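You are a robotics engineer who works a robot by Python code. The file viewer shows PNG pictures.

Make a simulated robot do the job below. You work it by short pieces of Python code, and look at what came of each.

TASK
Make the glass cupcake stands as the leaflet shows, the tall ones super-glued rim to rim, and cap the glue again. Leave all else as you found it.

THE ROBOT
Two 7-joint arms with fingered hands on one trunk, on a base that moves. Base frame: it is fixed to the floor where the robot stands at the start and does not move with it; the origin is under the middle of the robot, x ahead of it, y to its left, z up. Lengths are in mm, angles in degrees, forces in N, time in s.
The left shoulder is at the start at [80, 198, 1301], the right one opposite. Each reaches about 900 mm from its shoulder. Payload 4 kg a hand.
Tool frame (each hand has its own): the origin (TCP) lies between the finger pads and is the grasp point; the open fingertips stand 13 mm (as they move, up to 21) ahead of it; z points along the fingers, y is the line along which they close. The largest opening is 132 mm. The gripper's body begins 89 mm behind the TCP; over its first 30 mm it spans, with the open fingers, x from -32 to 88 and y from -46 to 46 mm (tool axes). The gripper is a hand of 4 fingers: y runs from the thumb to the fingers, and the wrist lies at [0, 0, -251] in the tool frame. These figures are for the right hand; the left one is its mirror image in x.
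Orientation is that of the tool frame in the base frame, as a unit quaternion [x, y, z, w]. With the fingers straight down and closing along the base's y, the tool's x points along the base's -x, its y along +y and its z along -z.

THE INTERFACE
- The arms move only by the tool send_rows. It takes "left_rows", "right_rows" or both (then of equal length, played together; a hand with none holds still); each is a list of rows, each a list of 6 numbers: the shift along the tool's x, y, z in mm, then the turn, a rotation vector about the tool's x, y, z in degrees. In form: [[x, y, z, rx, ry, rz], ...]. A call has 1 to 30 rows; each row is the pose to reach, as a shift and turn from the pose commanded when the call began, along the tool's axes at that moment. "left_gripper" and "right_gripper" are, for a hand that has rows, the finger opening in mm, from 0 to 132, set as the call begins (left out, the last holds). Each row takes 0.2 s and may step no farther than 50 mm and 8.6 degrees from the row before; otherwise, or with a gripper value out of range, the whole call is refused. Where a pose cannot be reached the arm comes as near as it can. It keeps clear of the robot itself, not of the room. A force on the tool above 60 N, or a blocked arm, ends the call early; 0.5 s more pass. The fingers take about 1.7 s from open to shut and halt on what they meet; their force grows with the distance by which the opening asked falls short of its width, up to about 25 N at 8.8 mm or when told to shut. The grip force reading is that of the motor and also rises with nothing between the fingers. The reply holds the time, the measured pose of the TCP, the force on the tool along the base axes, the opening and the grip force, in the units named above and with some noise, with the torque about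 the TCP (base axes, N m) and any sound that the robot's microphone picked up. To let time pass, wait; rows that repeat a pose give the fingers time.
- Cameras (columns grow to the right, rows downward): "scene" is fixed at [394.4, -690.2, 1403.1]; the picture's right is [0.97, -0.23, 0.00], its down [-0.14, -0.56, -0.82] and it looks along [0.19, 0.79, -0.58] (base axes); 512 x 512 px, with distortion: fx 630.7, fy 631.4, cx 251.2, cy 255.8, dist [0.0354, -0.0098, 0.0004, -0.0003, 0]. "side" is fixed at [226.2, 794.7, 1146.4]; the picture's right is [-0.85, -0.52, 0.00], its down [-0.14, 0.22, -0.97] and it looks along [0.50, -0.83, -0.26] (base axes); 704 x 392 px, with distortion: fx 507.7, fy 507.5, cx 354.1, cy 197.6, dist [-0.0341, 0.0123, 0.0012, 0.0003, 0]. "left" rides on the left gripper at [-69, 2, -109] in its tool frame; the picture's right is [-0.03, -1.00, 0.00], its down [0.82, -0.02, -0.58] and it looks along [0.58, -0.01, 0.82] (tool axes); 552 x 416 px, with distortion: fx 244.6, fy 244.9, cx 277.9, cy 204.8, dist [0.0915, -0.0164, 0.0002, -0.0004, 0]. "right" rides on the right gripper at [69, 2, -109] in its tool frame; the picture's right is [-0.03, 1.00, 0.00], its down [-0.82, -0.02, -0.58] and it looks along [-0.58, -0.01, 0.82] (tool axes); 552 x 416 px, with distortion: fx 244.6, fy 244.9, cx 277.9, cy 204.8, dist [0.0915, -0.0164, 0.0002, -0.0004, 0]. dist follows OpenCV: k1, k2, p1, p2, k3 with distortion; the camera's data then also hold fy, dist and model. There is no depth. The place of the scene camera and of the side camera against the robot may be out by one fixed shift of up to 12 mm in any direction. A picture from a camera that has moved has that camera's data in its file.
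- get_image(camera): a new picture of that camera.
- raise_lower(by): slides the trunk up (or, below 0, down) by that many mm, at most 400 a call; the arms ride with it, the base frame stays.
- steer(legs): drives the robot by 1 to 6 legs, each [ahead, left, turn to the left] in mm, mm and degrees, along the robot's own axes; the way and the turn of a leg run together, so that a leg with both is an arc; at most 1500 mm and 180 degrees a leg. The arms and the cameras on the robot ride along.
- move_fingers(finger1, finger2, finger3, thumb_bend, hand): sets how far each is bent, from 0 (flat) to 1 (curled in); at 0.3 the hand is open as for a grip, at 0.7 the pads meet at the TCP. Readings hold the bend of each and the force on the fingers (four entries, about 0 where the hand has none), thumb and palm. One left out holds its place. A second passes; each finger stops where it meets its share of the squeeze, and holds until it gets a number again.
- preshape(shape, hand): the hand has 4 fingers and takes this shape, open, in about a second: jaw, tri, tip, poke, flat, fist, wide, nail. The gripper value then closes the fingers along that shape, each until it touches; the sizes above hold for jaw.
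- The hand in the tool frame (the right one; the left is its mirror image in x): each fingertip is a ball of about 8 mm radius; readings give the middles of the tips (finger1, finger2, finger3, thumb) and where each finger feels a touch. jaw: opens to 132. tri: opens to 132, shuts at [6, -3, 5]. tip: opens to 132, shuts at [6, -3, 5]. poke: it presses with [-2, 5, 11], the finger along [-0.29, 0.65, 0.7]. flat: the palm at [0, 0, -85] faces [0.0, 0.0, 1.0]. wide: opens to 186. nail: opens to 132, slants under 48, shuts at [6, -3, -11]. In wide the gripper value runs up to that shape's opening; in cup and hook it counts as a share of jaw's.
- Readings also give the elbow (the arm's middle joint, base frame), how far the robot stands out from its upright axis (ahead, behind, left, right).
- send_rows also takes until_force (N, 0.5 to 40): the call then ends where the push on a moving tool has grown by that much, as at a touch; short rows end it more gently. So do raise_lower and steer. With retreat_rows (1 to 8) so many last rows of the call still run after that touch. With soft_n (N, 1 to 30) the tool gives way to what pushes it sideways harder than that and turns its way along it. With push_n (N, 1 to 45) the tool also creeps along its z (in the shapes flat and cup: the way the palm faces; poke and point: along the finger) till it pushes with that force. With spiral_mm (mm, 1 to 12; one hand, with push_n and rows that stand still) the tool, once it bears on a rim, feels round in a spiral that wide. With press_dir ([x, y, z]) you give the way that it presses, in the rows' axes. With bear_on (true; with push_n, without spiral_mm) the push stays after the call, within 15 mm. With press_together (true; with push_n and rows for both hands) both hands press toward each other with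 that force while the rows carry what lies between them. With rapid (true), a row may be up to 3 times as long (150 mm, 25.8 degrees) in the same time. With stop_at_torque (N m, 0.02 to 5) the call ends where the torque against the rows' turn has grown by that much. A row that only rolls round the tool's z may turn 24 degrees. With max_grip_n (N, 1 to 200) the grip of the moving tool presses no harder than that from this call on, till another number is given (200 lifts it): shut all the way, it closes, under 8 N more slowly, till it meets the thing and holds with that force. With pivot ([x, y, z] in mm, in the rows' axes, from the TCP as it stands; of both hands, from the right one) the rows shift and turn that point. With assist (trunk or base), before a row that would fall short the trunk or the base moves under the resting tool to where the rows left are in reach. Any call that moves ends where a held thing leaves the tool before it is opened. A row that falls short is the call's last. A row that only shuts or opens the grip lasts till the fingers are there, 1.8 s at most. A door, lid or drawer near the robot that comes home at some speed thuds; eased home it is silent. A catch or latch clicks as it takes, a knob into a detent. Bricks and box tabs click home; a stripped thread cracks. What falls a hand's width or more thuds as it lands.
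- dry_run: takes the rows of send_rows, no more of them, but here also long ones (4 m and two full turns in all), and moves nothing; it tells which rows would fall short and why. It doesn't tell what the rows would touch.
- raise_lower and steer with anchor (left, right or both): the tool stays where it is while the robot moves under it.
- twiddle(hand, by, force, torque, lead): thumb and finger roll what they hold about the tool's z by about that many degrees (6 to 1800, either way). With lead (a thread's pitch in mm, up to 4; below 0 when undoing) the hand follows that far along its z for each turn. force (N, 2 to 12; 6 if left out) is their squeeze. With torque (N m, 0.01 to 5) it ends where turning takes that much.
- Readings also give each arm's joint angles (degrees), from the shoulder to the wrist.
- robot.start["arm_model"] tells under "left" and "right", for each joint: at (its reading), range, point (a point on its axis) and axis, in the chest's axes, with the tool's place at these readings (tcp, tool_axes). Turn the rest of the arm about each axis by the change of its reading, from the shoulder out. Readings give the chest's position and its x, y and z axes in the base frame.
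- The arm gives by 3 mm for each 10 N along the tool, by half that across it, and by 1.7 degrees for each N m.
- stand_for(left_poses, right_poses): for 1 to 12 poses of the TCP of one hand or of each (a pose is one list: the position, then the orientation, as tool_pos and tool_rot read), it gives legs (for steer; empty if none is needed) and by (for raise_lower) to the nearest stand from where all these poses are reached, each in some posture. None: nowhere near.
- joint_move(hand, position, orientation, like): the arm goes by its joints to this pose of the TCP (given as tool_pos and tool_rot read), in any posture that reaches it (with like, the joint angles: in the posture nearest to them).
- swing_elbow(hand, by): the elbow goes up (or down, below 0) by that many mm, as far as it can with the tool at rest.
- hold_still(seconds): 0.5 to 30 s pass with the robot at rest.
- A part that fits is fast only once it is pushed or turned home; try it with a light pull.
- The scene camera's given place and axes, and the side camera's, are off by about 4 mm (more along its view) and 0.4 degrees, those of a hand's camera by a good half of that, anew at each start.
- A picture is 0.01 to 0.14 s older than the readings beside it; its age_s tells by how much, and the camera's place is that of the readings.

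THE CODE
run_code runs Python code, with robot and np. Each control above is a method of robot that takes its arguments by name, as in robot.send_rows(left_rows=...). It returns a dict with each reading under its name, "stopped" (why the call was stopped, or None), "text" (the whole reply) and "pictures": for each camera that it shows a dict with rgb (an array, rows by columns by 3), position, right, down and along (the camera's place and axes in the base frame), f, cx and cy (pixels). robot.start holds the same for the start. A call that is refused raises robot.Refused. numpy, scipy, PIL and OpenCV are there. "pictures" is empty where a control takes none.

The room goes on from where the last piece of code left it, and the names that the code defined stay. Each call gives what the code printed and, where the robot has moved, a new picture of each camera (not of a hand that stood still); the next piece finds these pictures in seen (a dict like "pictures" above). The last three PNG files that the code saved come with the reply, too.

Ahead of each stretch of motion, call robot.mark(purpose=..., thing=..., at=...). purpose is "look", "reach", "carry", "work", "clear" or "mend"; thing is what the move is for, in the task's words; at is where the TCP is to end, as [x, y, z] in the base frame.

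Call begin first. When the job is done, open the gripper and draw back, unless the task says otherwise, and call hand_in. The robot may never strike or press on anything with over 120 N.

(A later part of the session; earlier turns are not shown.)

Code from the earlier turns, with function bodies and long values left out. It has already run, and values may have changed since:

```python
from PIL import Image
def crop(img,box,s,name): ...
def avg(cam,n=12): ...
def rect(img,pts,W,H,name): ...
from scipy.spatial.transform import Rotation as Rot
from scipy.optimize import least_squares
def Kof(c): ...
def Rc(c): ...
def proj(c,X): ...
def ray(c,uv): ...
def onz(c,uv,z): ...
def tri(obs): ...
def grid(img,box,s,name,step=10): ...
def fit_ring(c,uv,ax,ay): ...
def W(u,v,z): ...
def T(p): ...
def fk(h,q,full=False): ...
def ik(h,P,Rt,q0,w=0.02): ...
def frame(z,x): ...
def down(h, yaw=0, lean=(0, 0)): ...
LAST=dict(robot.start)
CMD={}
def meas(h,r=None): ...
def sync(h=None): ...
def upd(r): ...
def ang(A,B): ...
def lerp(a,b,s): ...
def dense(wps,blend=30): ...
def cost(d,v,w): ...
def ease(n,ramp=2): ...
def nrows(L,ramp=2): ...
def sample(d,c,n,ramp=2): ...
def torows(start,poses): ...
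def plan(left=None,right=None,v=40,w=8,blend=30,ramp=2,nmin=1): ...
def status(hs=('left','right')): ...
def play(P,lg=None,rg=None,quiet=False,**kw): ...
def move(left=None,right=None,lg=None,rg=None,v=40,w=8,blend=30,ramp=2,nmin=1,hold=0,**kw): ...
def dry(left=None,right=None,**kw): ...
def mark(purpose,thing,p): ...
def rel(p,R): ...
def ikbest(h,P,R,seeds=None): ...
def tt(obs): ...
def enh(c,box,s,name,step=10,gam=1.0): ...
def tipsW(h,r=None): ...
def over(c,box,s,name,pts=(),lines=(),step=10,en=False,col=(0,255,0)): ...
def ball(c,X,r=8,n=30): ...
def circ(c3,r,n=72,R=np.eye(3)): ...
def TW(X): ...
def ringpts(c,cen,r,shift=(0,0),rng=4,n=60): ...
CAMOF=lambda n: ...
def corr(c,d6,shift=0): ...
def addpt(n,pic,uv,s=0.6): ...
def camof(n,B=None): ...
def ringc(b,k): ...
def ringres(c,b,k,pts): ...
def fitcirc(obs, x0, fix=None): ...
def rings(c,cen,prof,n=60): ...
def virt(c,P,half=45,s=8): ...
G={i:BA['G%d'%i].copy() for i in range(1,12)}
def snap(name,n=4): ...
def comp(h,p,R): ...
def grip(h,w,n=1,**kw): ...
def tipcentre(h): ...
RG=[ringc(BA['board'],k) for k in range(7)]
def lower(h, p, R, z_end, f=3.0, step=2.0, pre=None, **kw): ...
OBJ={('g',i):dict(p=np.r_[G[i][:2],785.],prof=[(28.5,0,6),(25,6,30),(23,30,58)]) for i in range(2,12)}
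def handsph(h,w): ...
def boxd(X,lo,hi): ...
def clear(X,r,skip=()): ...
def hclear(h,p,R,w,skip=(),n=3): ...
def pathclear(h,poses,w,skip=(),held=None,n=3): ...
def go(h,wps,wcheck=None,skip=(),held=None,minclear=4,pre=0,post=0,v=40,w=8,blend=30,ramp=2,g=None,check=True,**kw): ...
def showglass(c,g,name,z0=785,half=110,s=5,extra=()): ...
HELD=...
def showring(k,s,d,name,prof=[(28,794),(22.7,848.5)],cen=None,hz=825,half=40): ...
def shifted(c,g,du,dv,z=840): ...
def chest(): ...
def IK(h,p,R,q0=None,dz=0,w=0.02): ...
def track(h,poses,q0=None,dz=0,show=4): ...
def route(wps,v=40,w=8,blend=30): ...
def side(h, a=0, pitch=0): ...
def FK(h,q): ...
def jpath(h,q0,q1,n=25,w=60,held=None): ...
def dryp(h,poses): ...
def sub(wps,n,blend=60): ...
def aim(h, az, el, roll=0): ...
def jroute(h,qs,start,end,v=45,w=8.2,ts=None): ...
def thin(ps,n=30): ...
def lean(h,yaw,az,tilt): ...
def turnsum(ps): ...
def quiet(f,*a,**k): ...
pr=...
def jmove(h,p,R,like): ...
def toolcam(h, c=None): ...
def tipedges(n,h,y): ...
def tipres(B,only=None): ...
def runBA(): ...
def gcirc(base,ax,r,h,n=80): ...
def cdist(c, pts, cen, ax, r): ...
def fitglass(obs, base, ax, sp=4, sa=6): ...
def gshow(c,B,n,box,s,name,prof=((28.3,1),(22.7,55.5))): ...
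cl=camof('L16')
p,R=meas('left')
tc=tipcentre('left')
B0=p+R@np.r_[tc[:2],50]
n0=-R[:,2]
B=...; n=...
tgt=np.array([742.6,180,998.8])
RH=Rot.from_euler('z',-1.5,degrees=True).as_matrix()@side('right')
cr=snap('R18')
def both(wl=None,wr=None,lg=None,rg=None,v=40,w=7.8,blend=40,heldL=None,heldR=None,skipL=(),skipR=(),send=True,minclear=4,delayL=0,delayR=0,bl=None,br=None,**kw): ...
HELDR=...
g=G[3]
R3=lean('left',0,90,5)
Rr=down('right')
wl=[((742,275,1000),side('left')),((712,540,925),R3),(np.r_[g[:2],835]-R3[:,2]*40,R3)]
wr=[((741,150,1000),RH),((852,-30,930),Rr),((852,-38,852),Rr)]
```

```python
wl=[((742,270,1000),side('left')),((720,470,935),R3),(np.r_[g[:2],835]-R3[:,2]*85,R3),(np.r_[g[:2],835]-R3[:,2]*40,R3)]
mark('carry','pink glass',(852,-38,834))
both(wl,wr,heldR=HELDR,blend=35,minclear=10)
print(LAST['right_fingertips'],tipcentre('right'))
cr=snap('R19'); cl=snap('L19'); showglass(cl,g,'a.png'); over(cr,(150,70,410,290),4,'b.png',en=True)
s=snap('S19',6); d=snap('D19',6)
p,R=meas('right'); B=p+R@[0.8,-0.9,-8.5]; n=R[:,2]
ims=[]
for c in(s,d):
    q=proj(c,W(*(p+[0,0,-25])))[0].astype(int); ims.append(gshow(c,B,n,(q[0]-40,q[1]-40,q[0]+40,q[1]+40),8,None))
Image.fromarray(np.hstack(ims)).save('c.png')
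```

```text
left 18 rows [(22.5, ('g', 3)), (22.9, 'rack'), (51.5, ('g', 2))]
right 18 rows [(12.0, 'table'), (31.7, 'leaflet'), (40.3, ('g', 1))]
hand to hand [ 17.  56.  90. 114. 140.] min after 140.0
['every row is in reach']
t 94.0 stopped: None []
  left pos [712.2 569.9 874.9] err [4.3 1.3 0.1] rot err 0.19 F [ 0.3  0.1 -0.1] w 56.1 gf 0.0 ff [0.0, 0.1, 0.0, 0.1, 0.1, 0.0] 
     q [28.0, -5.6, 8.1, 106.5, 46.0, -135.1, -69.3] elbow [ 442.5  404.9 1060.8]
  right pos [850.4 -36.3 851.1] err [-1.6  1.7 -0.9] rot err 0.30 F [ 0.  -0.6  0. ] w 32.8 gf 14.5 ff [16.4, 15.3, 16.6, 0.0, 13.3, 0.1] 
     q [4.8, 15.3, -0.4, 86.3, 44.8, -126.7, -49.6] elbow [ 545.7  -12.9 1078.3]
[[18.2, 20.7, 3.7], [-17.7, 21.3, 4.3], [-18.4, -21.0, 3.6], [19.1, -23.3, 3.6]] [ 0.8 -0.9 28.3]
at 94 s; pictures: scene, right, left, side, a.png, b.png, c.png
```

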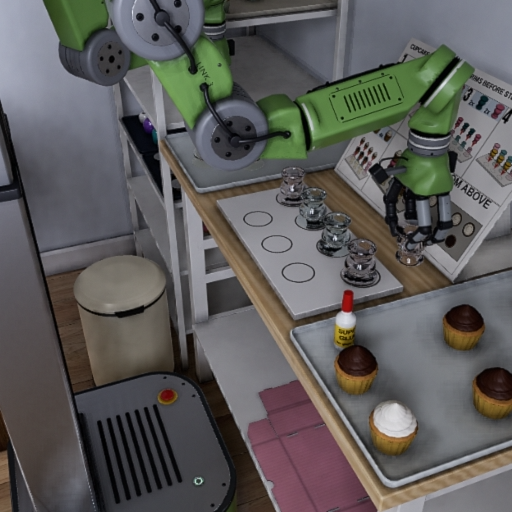

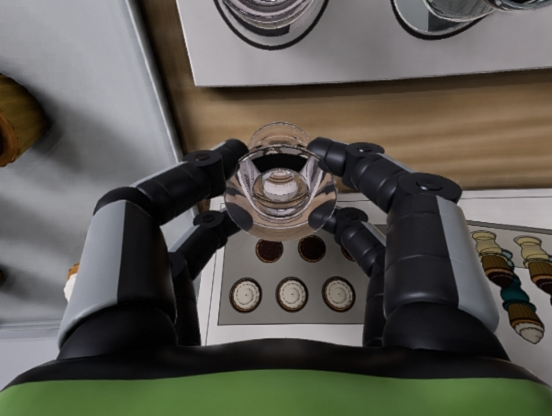

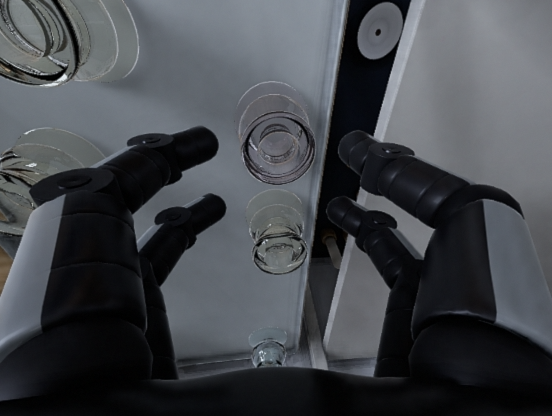

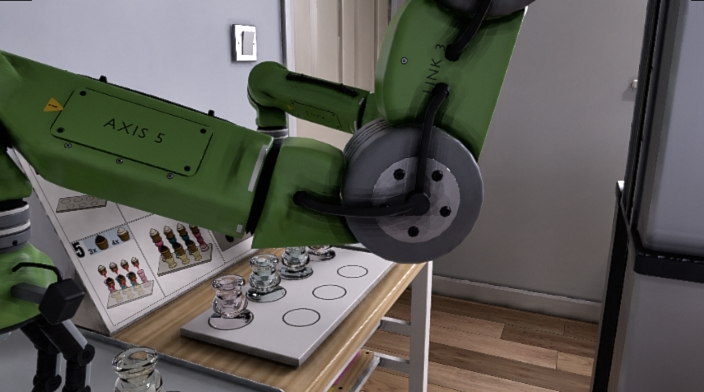

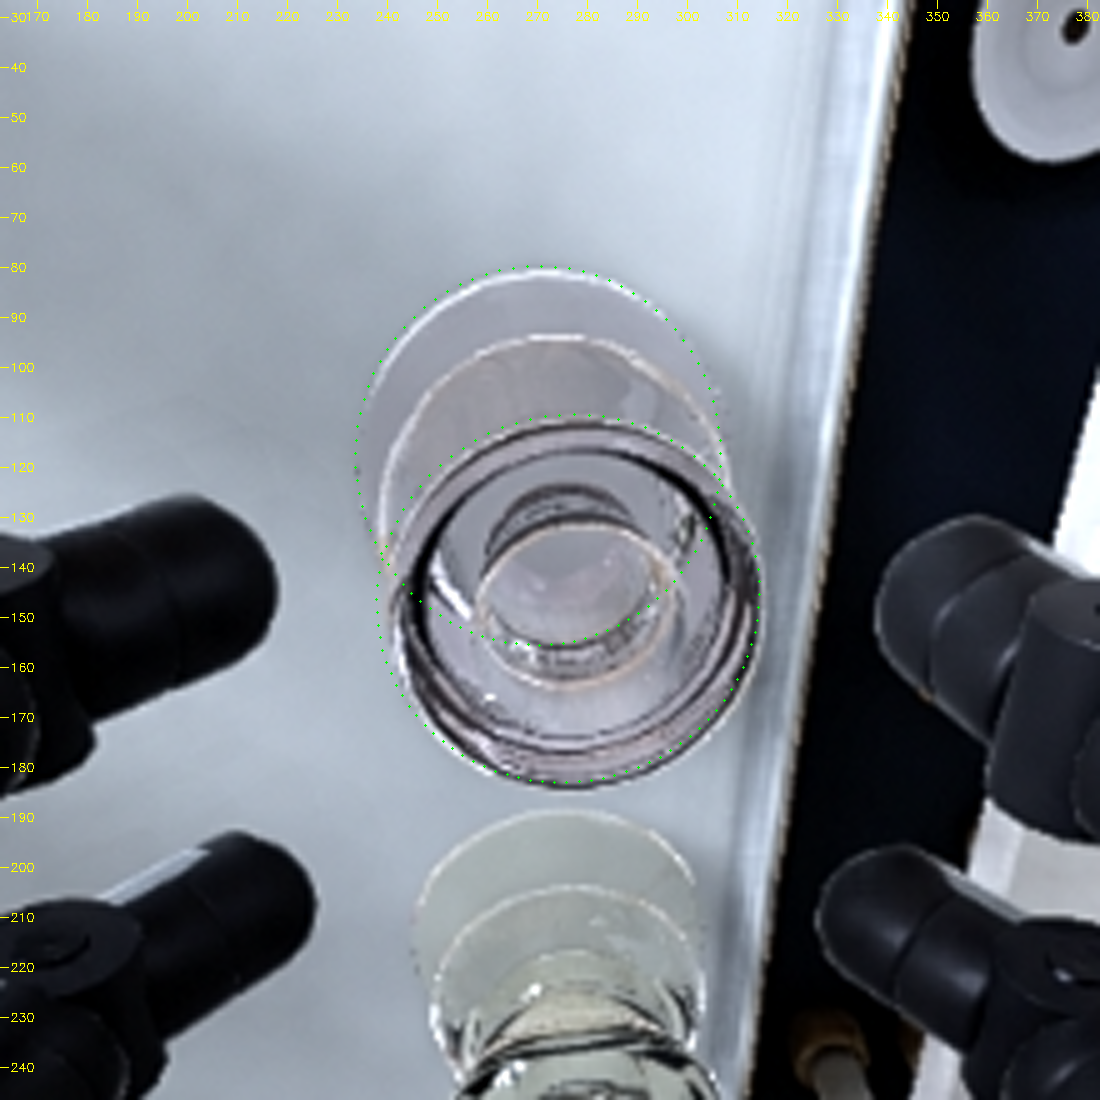

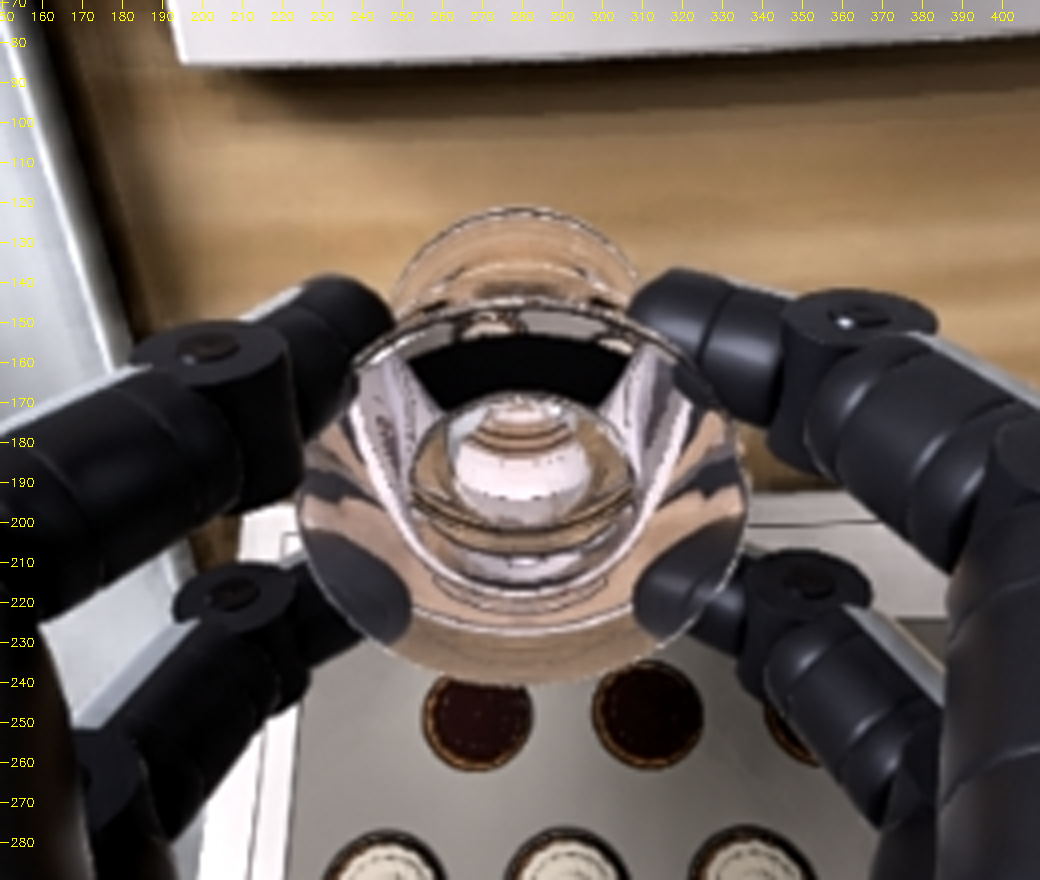

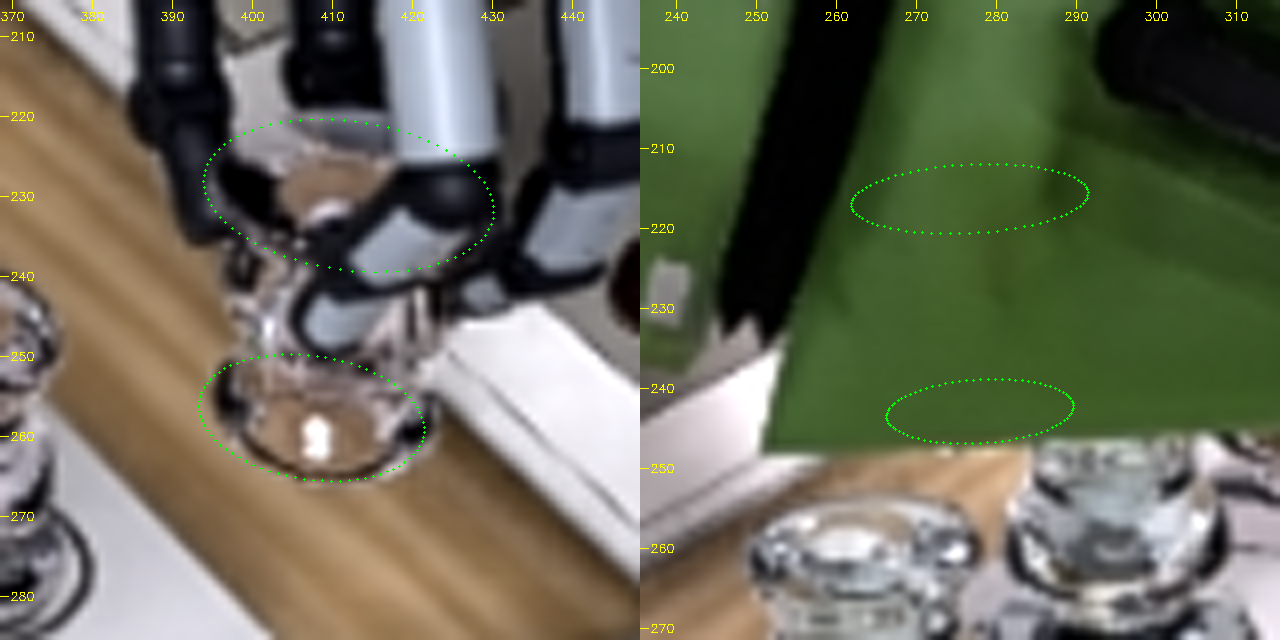

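```python
B,n=fitglass([(cr,28.3,1,[(223.5,197),(337,192),(280,240.7),(240,226),(322,223),(280,143.5)]),(cr,22.7,55.5,[(279.5,121.5),(251,139),(308,137),(262,127),(297,126)])],B,n)
print('in tool',(B-p)@R,np.degrees(n@R)[:2])
def level(h,n):
    # tool orientation that makes the held axis n (table frame now) point straight down
    p,R=meas(h); rv=np.cross(n,[0,0,-1.]); return Rot.from_rotvec(rv/np.linalg.norm(rv)*np.arcsin(np.linalg.norm(rv))).as_matrix()@R
Rl=level('right',n)
r=lower('right',(851,-37,838),Rl,826,f=2.5)
assert r['stopped'] and 'force' in r['stopped']
p,R=meas('right'); PK={3:p.copy()}
mark('clear','pink glass',(p[0],p[1],900))
grip('right',72)
cr=snap('R20'); over(cr,(190,90,370,270),5,'b.png',en=True)
OBJ[('p',3)]=dict(p=np.r_[p[:2],783.5],prof=[(25,0,50),(28.5,50,58)])
g=shifted(cl,G[3],1.3,1); print(g)
mark('reach','pink glass',(g[0],g[1],835))
go('left',[comp('left',np.r_[g[:2],830.3]-R3[:,2]*5,R3)],skip=[('g',3)],v=20,quiet=True)
grip('left',8,max_grip_n=14); print(LAST['left_touch'],tipcentre('left'))
cl=snap('L20'); over(cl,(190,80,370,260),5,'a.png',en=True)
```

```text
fit shift [ 3.5  0.5  1.3 -0.3 -1.5] rms 0.52
in tool [-1.5 -0.6 -9.8] [-1.5  0.3]
t 96.5 stopped: stopped in row 9 (right hand): the force on the tool changed by as much as was asked; the commanded pose now lies on the row's line, as far along as the tool got []
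  right pos [853.5 -37.5 830.3] err [0. 0. 0.] rot err 0.00 F [-0.4  0.7 -0.2] w 32.8 gf 14.1 ff [17.3, 16.8, 18.4, 0.1, 14.0, 0.1] 
     q [4.9, 17.3, -2.2, 81.8, 41.7, -121.8, -52.6] elbow [ 553.9  -12.8 1083.2]
t 98.0 stopped: None []
  right pos [853.4 -37.1 830.3] err [-0.1  0.4  0. ] rot err 0.00 F [ 0.2 -0.8  0.4] w 72.6 gf 0.1 ff [0.0, 0.1, 0.1, 0.0, 0.1, 0.0] 
     q [4.8, 17.3, -2.2, 81.8, 41.6, -121.8, -52.5] elbow [ 553.9  -12.8 1083.2]
   tips [[17.9, 44.5, 4.0], [-17.6, 44.5, 5.3], [-18.0, -44.4, 5.4], [19.5, -43.8, 5.6]]
[708.6 572.8 840. ]
4 rows; clearance [(26.3, 'rack'), (34.0, 'table'), (39.0, ('g', 2))] | every row is in reach
t 100.8 stopped: None []
  left pos [708.9 571.4 835.6] err [ 3.7 -0.1 -1.1] rot err 0.52 F [ 0.5 -1.   0. ] w 23.2 gf 9.6 ff [7.4, 7.2, 6.4, 0.0, 6.4, 0.1] 
     q [28.6, -4.8, 4.0, 102.8, 38.6, -123.3, -77.0] elbow [ 439.2  400.8 1056.2]
   tips [[-18.2, 16.8, 3.8], [17.7, 16.4, 4.2], [18.1, -15.5, 4.4], [-18.3, -16.6, 4.4]]
[[-14.0, 14.3, 8.4], [14.9, 14.5, 5.7], [14.0, -12.8, 7.4], [-14.9, -14.5, -2.6]] [-0.5  0.1 24.4]
at 101 s; pictures: scene, right, left, side, b.png, a.png
```

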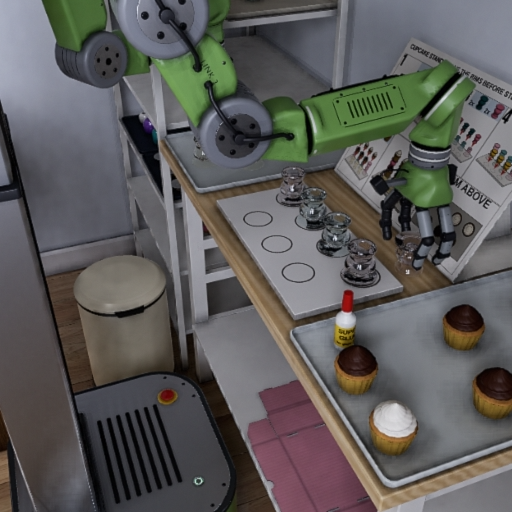

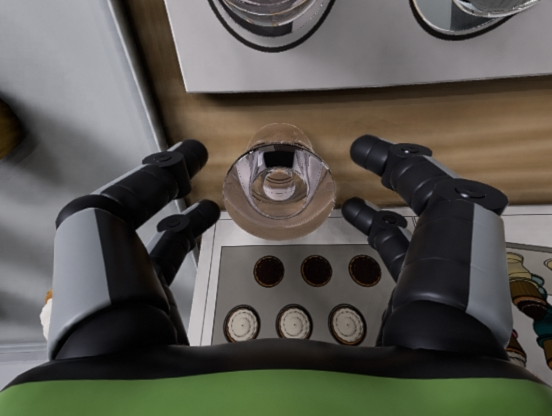

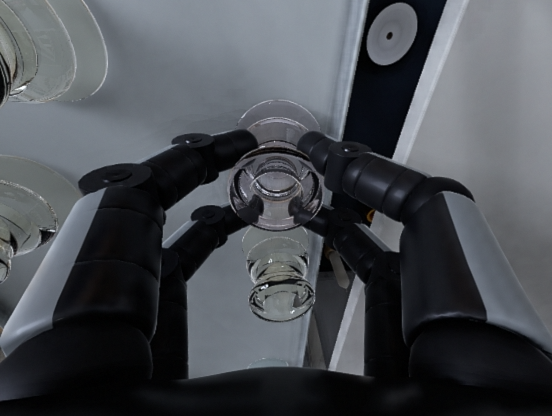

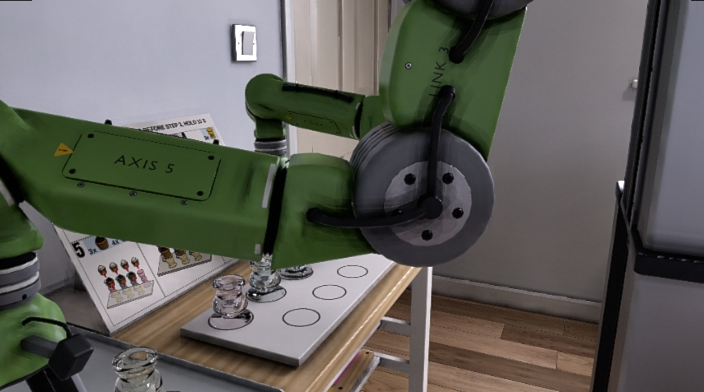

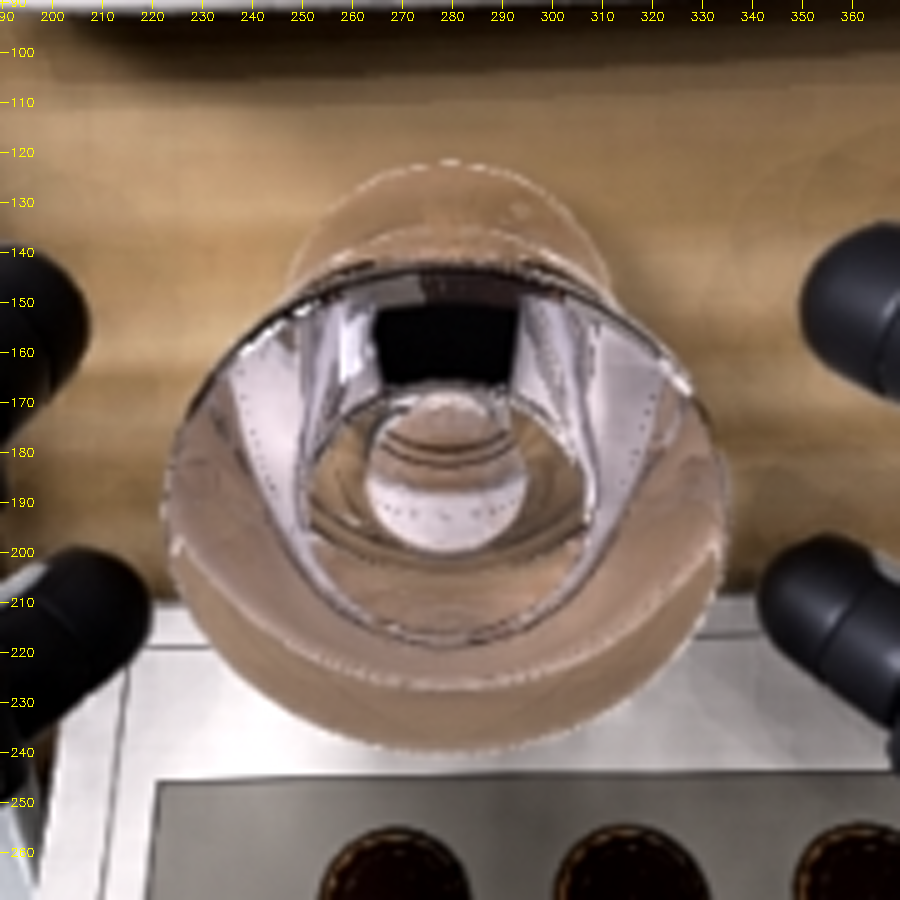

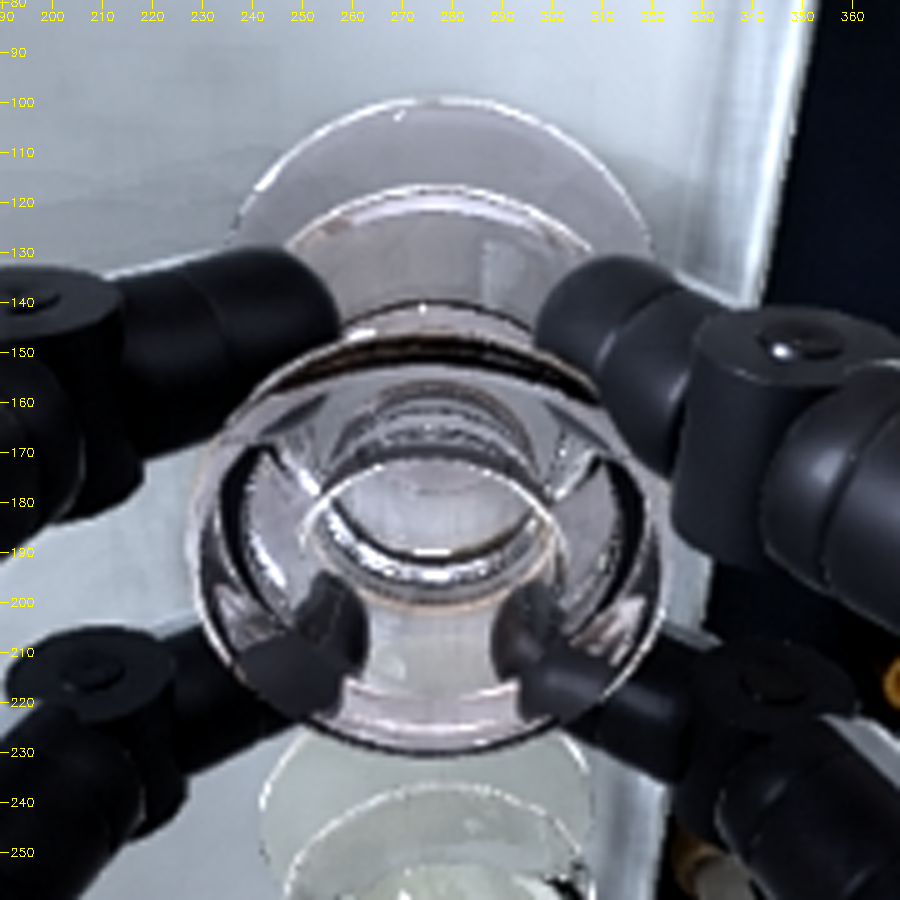

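```python
del OBJ[('g',3)]
def tohand(vias,skipR=(),zr=900):
    pr,Rr_=CMD['right']
    a=comp('left',(742,225,1000),side('left')); b=comp('right',(742,138,1000),side('right'))
    wl=vias+[(a[0]+[0,40,0],a[1]),a]
    wr=[((pr[0],pr[1],zr),Rr_),(b[0]-[0,45,0],b[1]),b]
    both(wl,wr,heldL=HELD,blend=45,skipL=['table'],skipR=skipR,minclear=8)
    return look_hand()
NP=[20]
def look_hand():
    NP[0]+=1; cr=snap('R%d'%NP[0]); cl=snap('L%d'%NP[0])
    p,R=meas('left'); tc=tipcentre('left'); print(tc,LAST['left_fingertips'])
    B=p+R@np.r_[tc[:2]*0.5,50]; n=-R[:,2]; print(B)
    Image.fromarray(np.hstack([gshow(cr,B,n,(210,80,350,250),5,None),gshow(cl,B,n,(210,80,350,250),5,None)])).save('a.png')
    return cr,cl,B,n
pl,Rl_=CMD['left']
mark('carry','pink glass',(742,225,1000))
cr,cl,B,n=tohand([(pl+[0,-6,80],Rl_),((722,460,945),Rl_)],skipR=[('p',3)])
```

```text
left 19 rows [(28.5, 'rack'), (36.6, ('g', 5)), (48.1, ('g', 4))]
right 19 rows [(40.1, 'leaflet'), (40.5, 'table'), (49.7, ('g', 1))]
hand to hand [473. 471. 464. 437. 392.] min after 29.0
['every row is in reach']
t 105.1 stopped: None []
  left pos [ 741.9  225.  1002. ] err [ 3.6 -0.1  0.9] rot err 0.39 F [ 0.7 -0.2 -0.9] w 21.4 gf 13.8 ff [13.1, 12.5, 14.2, 0.1, 11.8, 0.0] 
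     q [14.4, -20.6, 43.8, 55.6, 135.8, -132.7, -52.9] elbow [ 460.4  401.5 1099.6]
  right pos [739.9 136.  999.1] err [-2.5 -1.6 -0.8] rot err 0.38 F [ 0.1  1.  -0.5] w 72.3 gf 0.2 ff [0.0, 0.1, 0.1, 0.0, 0.0, 0.0] 
     q [20.0, -9.6, 19.4, 73.8, 142.8, -141.6, -42.1] elbow [ 459.4  -12.7 1070.3]
[-0.5 -1.1 23.6] [[-17.4, 15.4, 3.9], [17.6, 14.1, 4.0], [18.1, -15.5, 4.4], [-19.3, -15.4, 3.7]]
[ 741.1  175.  1001.5]
at 105 s; pictures: scene, right, left, side, a.png
```

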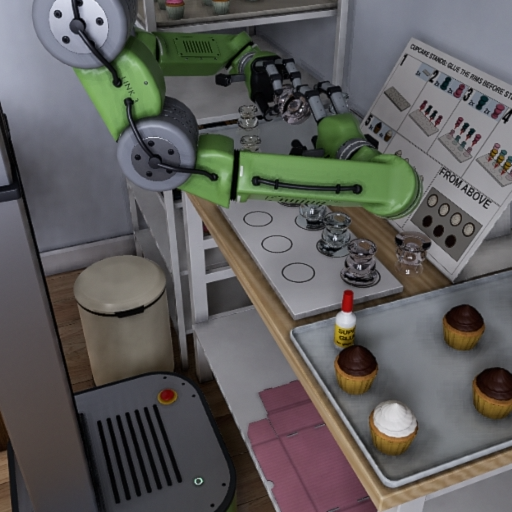

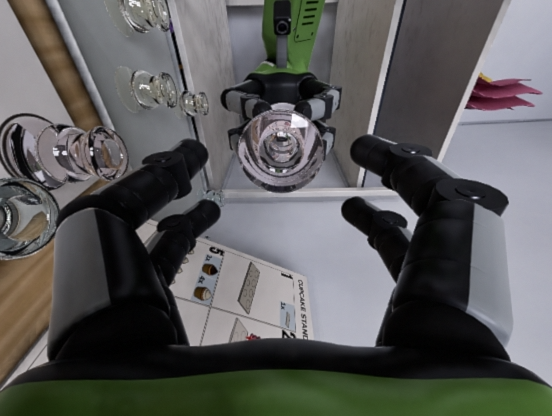

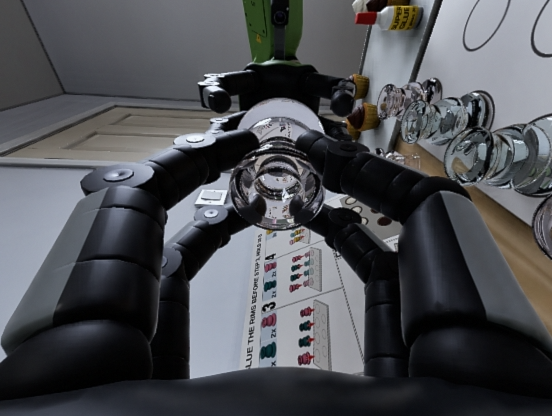

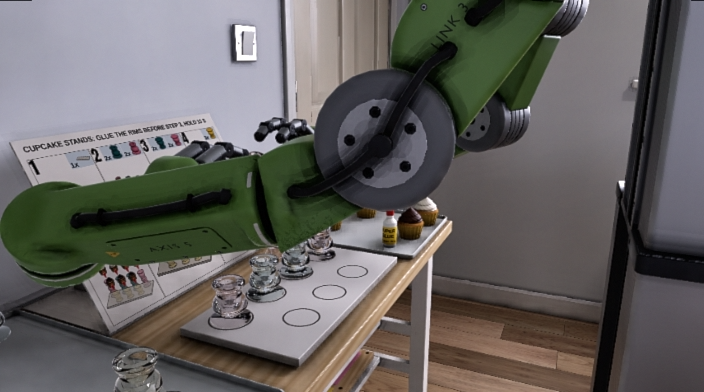

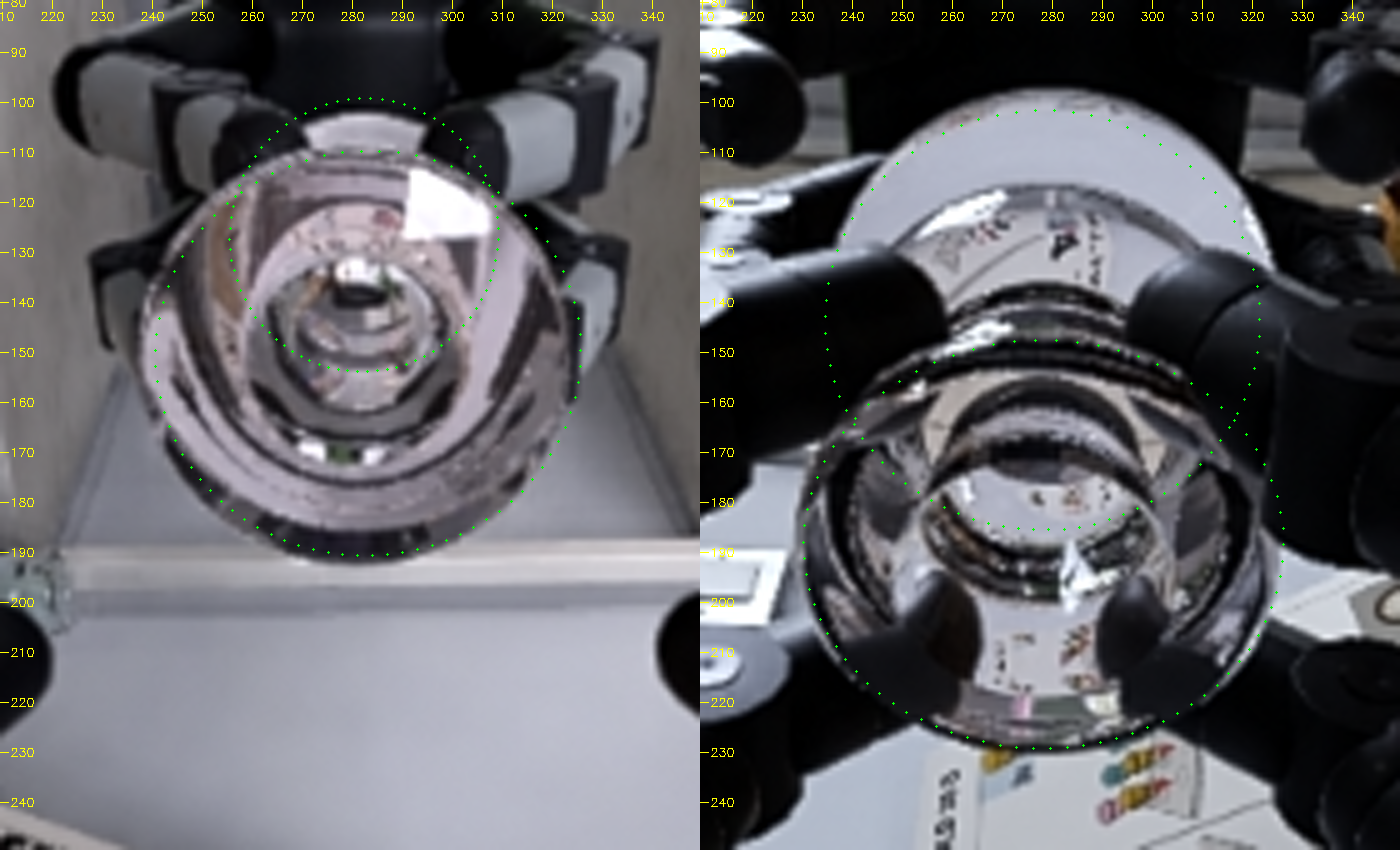

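```python
def take(tgt,thing):
    mark('reach',thing,tgt)
    go('right',[comp('right',tgt,side('right'))],v=22,quiet=True)
    grip('right',4,max_grip_n=14); print(LAST['right_touch'],tipcentre('right'))
    ff=LAST['right_finger forces']; assert min(ff[0],ff[1],ff[2],ff[4])>2 and 26<tipcentre('right')[2]<33
    mark('clear',thing,(742,270,1000))
    grip('left',56); status(('right',)); print(LAST['right_fingertips'],LAST['right_touch'],tipcentre('right'))
take(np.array([741,183,1000.3]),'pink glass')
g=G[11]; R11=lean('left',0,-10,13); gp=np.r_[g[:2],830.3]-R11[:,2]*5
pl=CMD['left'][0]; pr=CMD['right'][0]
wl=[(pl+[0,48,0],side('left')),((930,440,935),R11),(gp-R11[:,2]*80,R11),(gp-R11[:,2]*40,R11)]
wr=[(pr-[0,32,0],side('right')),((850,205,930),Rr),((852,230,900),Rr),((852,230,848),Rr)]
P=both(wl,wr,heldR=HELDR,blend=35,send=False)
```

```text
5 rows; clearance [(81.9, ('glue', 0)), (84.3, ('g', 6)), (84.7, ('g', 1))] | every row is in reach
t 108.7 stopped: None []
  right pos [ 741.9  184.  1000.5] err [-1.5 -0.6 -0.6] rot err 0.37 F [0.2 0.3 0.7] w 36.4 gf 9.7 ff [0.7, 2.0, 0.8, 0.1, 1.0, 0.0] 
     q [12.0, -11.6, 18.8, 77.1, 133.9, -127.0, -50.8] elbow [ 446.    -5.1 1069.9]
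   tips [[17.8, 25.7, 6.0], [-18.1, 20.1, 6.6], [-18.8, -24.3, 5.9], [18.9, -31.7, 5.5]]
[[15.7, 23.6, -2.7], [-15.6, 18.5, 6.7], [-15.4, -24.4, -1.9], [15.8, -26.3, -0.7]] [ 4.5 -3.  31.9]
Traceback (most recent call last):
  File "code54", line 9, in <module>
    take(np.array([741,183,1000.3]),'pink glass')
    ~~~~^^^^^^^^^^^^^^^^^^^^^^^^^^^^^^^^^^^^^^^^^
  File "code54", line 6, in take
    ff=LAST['right_finger forces']; assert min(ff[0],ff[1],ff[2],ff[4])>2 and 26<tipcentre('right')[2]<33
                                           ^^^^^^^^^^^^^^^^^^^^^^^^^^^^^^^^^^^^^^^^^^^^^^^^^^^^^^^^^^^^^^
AssertionError
at 109 s; pictures: scene, right, side
```

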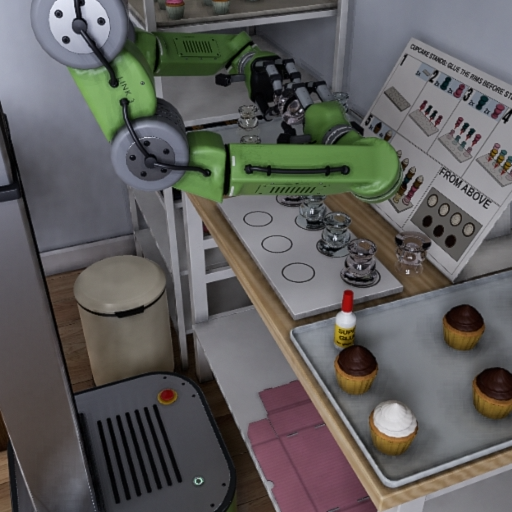

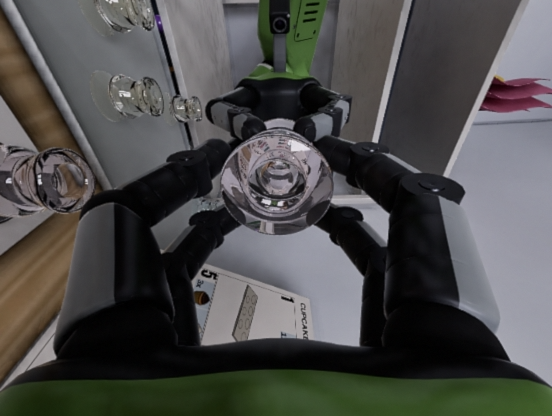

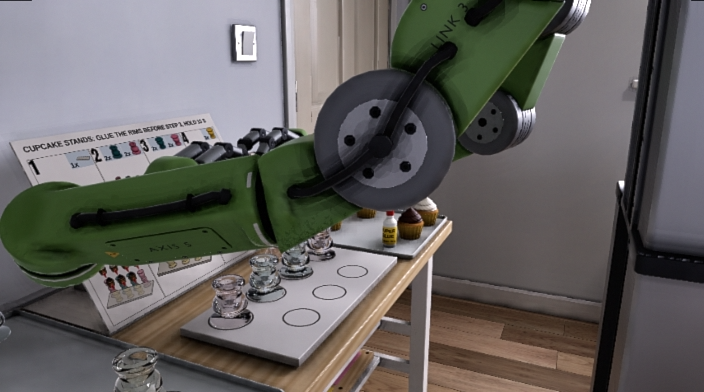

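```python
upd(robot.hold_still(seconds=0.5)); status(); print(LAST['right_fingertips'],LAST['right_touch'],tipcentre('right'),LAST['left_fingertips'])
cr=snap('R22'); over(cr,(150,90,410,310),4,'a.png',en=True)
```

```text
t 109.2 stopped: None []
  left pos [ 741.7  224.7 1001.7] err [ 3.4 -0.4  0.6] rot err 0.33 F [-1.2 -2.6 -2.4] w 20.9 gf 14.1 ff [13.7, 12.8, 14.4, 0.0, 13.2, 0.0] 
     q [14.3, -20.8, 43.8, 55.7, 135.6, -132.5, -53.2] elbow [ 458.5  403.9 1097.1]
  right pos [ 742.1  184.6 1000.6] err [-1.4 -0.  -0.5] rot err 0.37 F [0.8 2.4 0.5] w 34.1 gf 14.0 ff [11.8, 14.8, 10.4, 0.0, 12.0, 0.0] 
     q [11.9, -11.6, 18.7, 77.1, 133.9, -126.6, -51.0] elbow [ 446.    -5.1 1069.9]
[[17.9, 20.6, 4.9], [-18.5, 17.7, 4.2], [-17.5, -21.1, 5.1], [19.1, -29.0, 5.4]] [[16.8, 22.7, -2.7], [-14.4, 17.8, 6.9], [-15.4, -23.3, -3.3], [16.7, -27.3, -3.6]] [ 3.5 -3.3 29. ] [[-17.4, 15.4, 3.9], [17.6, 14.1, 4.0], [17.6, -17.1, 3.3], [-18.2, -15.5, 4.1]]
at 109 s; pictures: scene, side, a.png
```

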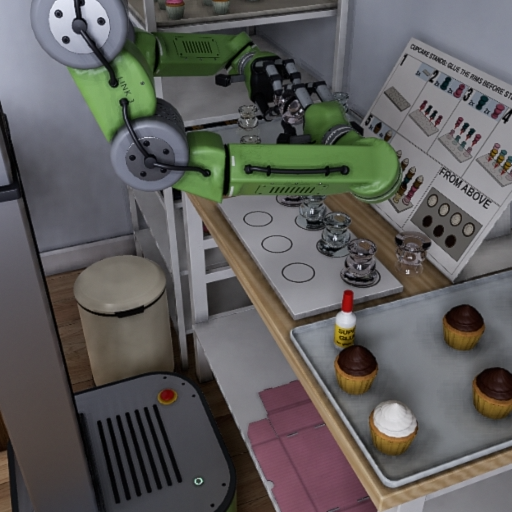

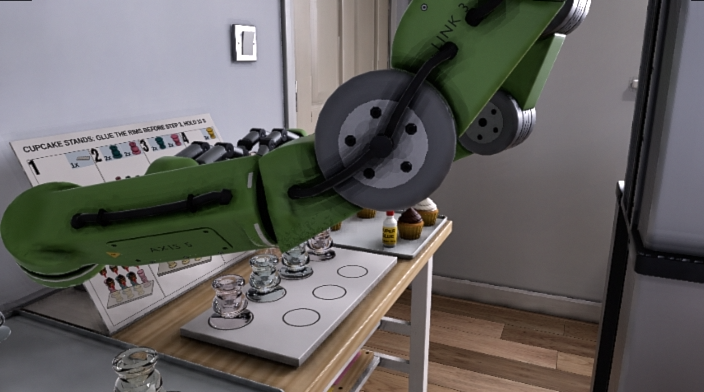

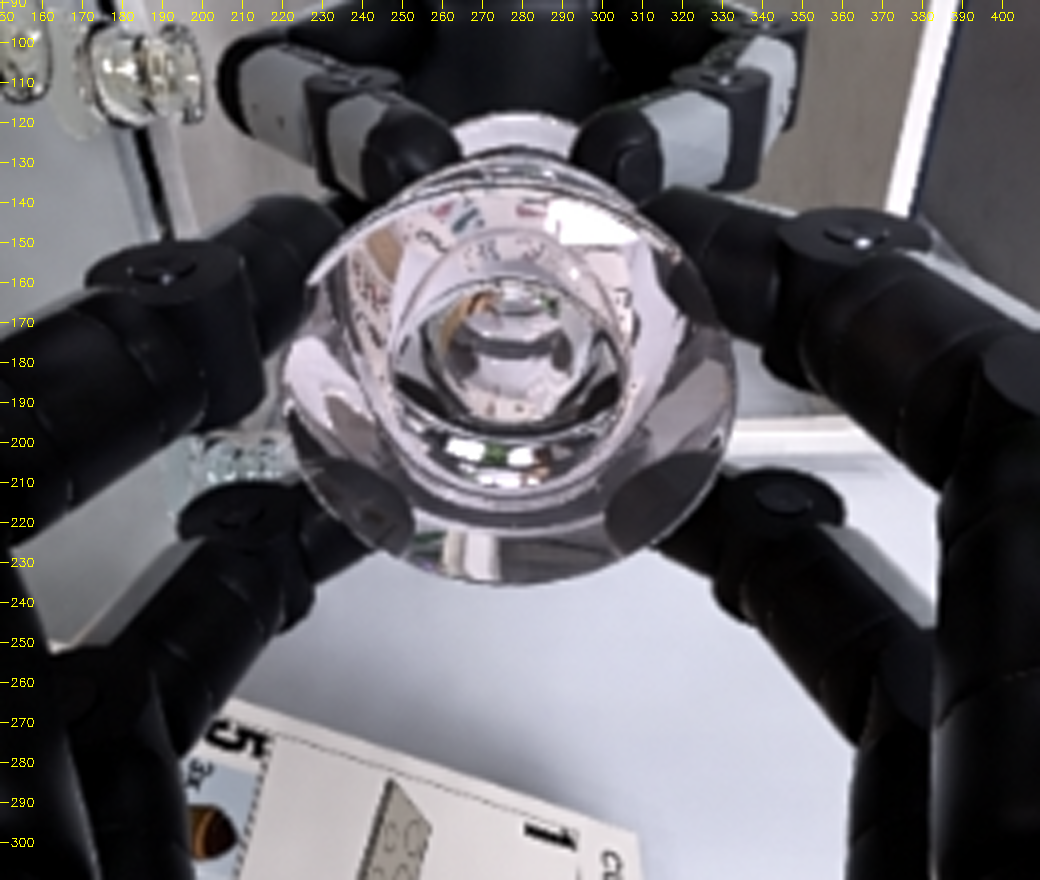

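```python
mark('clear','pink glass',(742,270,1000))
grip('left',54); status(('right',)); print(LAST['right_fingertips'],LAST['right_touch'],tipcentre('right'))
ff=LAST['right_finger forces']; assert min(ff[0],ff[1],ff[2],ff[4])>4
g=G[11]; R11=lean('left',0,-10,13); gp=np.r_[g[:2],830.3]-R11[:,2]*5
pl=CMD['left'][0]; pr=CMD['right'][0]
wl=[(pl+[0,48,0],side('left')),((930,440,935),R11),(gp-R11[:,2]*80,R11),(gp-R11[:,2]*40,R11)]
wr=[(pr-[0,32,0],side('right')),((850,205,935),Rr),((853,230,900),Rr),((853,230,848),Rr)]
mark('carry','pink glass',(852,230,830))
both(wl,wr,heldR=HELDR,blend=35,minclear=6)
print(LAST['right_fingertips'],tipcentre('right'))
cr=snap('R23'); cl=snap('L23'); showglass(cl,g,'a.png')
p,R=meas('right'); B=p+R@[0,0,-9.5]; n=R[:,2]; gshow(cr,B,n,(190,90,370,270),5,'b.png');
```

```text
t 110.7 stopped: None []
  left pos [ 742.   225.2 1001.6] err [3.6 0.1 0.5] rot err 0.42 F [-0.6 -0.  -0.6] w 54.3 gf 0.0 ff [0.0, 0.0, 0.1, 0.0, 0.0, 0.0] 
     q [14.4, -20.7, 43.8, 55.6, 135.7, -132.7, -53.0] elbow [ 458.5  403.5 1096.4]
   tips [[-18.1, 34.0, 4.4], [17.4, 34.4, 5.6], [17.6, -35.6, 6.2], [-17.6, -34.1, 5.2]]
t 110.7 stopped: None []
  right pos [ 741.8  183.9 1000. ] err [-1.7 -0.7 -1.1] rot err 0.39 F [-0.5  1.1  0.1] w 35.0 gf 14.1 ff [14.7, 14.2, 15.0, 0.0, 13.0, 0.0] 
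     q [12.0, -11.5, 18.8, 77.0, 133.9, -127.0, -50.8] elbow [ 446.    -5.1 1069.9]
[[18.3, 19.1, 5.2], [-18.2, 17.3, 3.8], [-18.8, -20.1, 3.6], [18.9, -26.4, 4.2]] [[15.4, 20.4, 1.0], [-14.7, 17.5, 2.2], [-16.0, -20.7, 0.2], [15.4, -27.0, -4.7]] [ 2.3 -3.  28. ]
left 18 rows [(21.8, 'leaflet'), (21.9, ('g', 11)), (23.8, 'rack')]
right 18 rows [(8.0, 'table'), (28.8, 'leaflet'), (41.0, ('g', 8))]
hand to hand [13. 45. 65. 70. 76.] min after 76.0
['every row is in reach']
t 115.5 stopped: None []
  left pos [1036.1  403.   877.1] err [ 2.2 -1.6  3. ] rot err 0.35 F [-0.  -0.2 -0.4] w 54.4 gf 0.1 ff [0.0, 0.0, 0.0, 0.0, 0.0, 0.1] 
     q [1.9, 38.1, 10.2, 38.2, 28.6, -87.3, -67.3] elbow [ 673.6  404.  1176.6]
  right pos [851.8 229.7 848.7] err [-1.2 -0.3  0.7] rot err 0.29 F [ 0.4  0.7 -0.1] w 34.0 gf 13.7 ff [16.6, 16.0, 16.6, 0.1, 12.0, 0.0] 
     q [-28.2, 19.0, 13.9, 61.4, 38.1, -115.2, -23.4] elbow [ 575.5   80.5 1114.8]
[[18.3, 19.1, 5.2], [-18.2, 17.3, 3.8], [-18.8, -20.1, 3.6], [18.9, -26.4, 4.2]] [ 2.3 -3.  28. ]
at 116 s; pictures: scene, right, left, side, a.png, b.png
```

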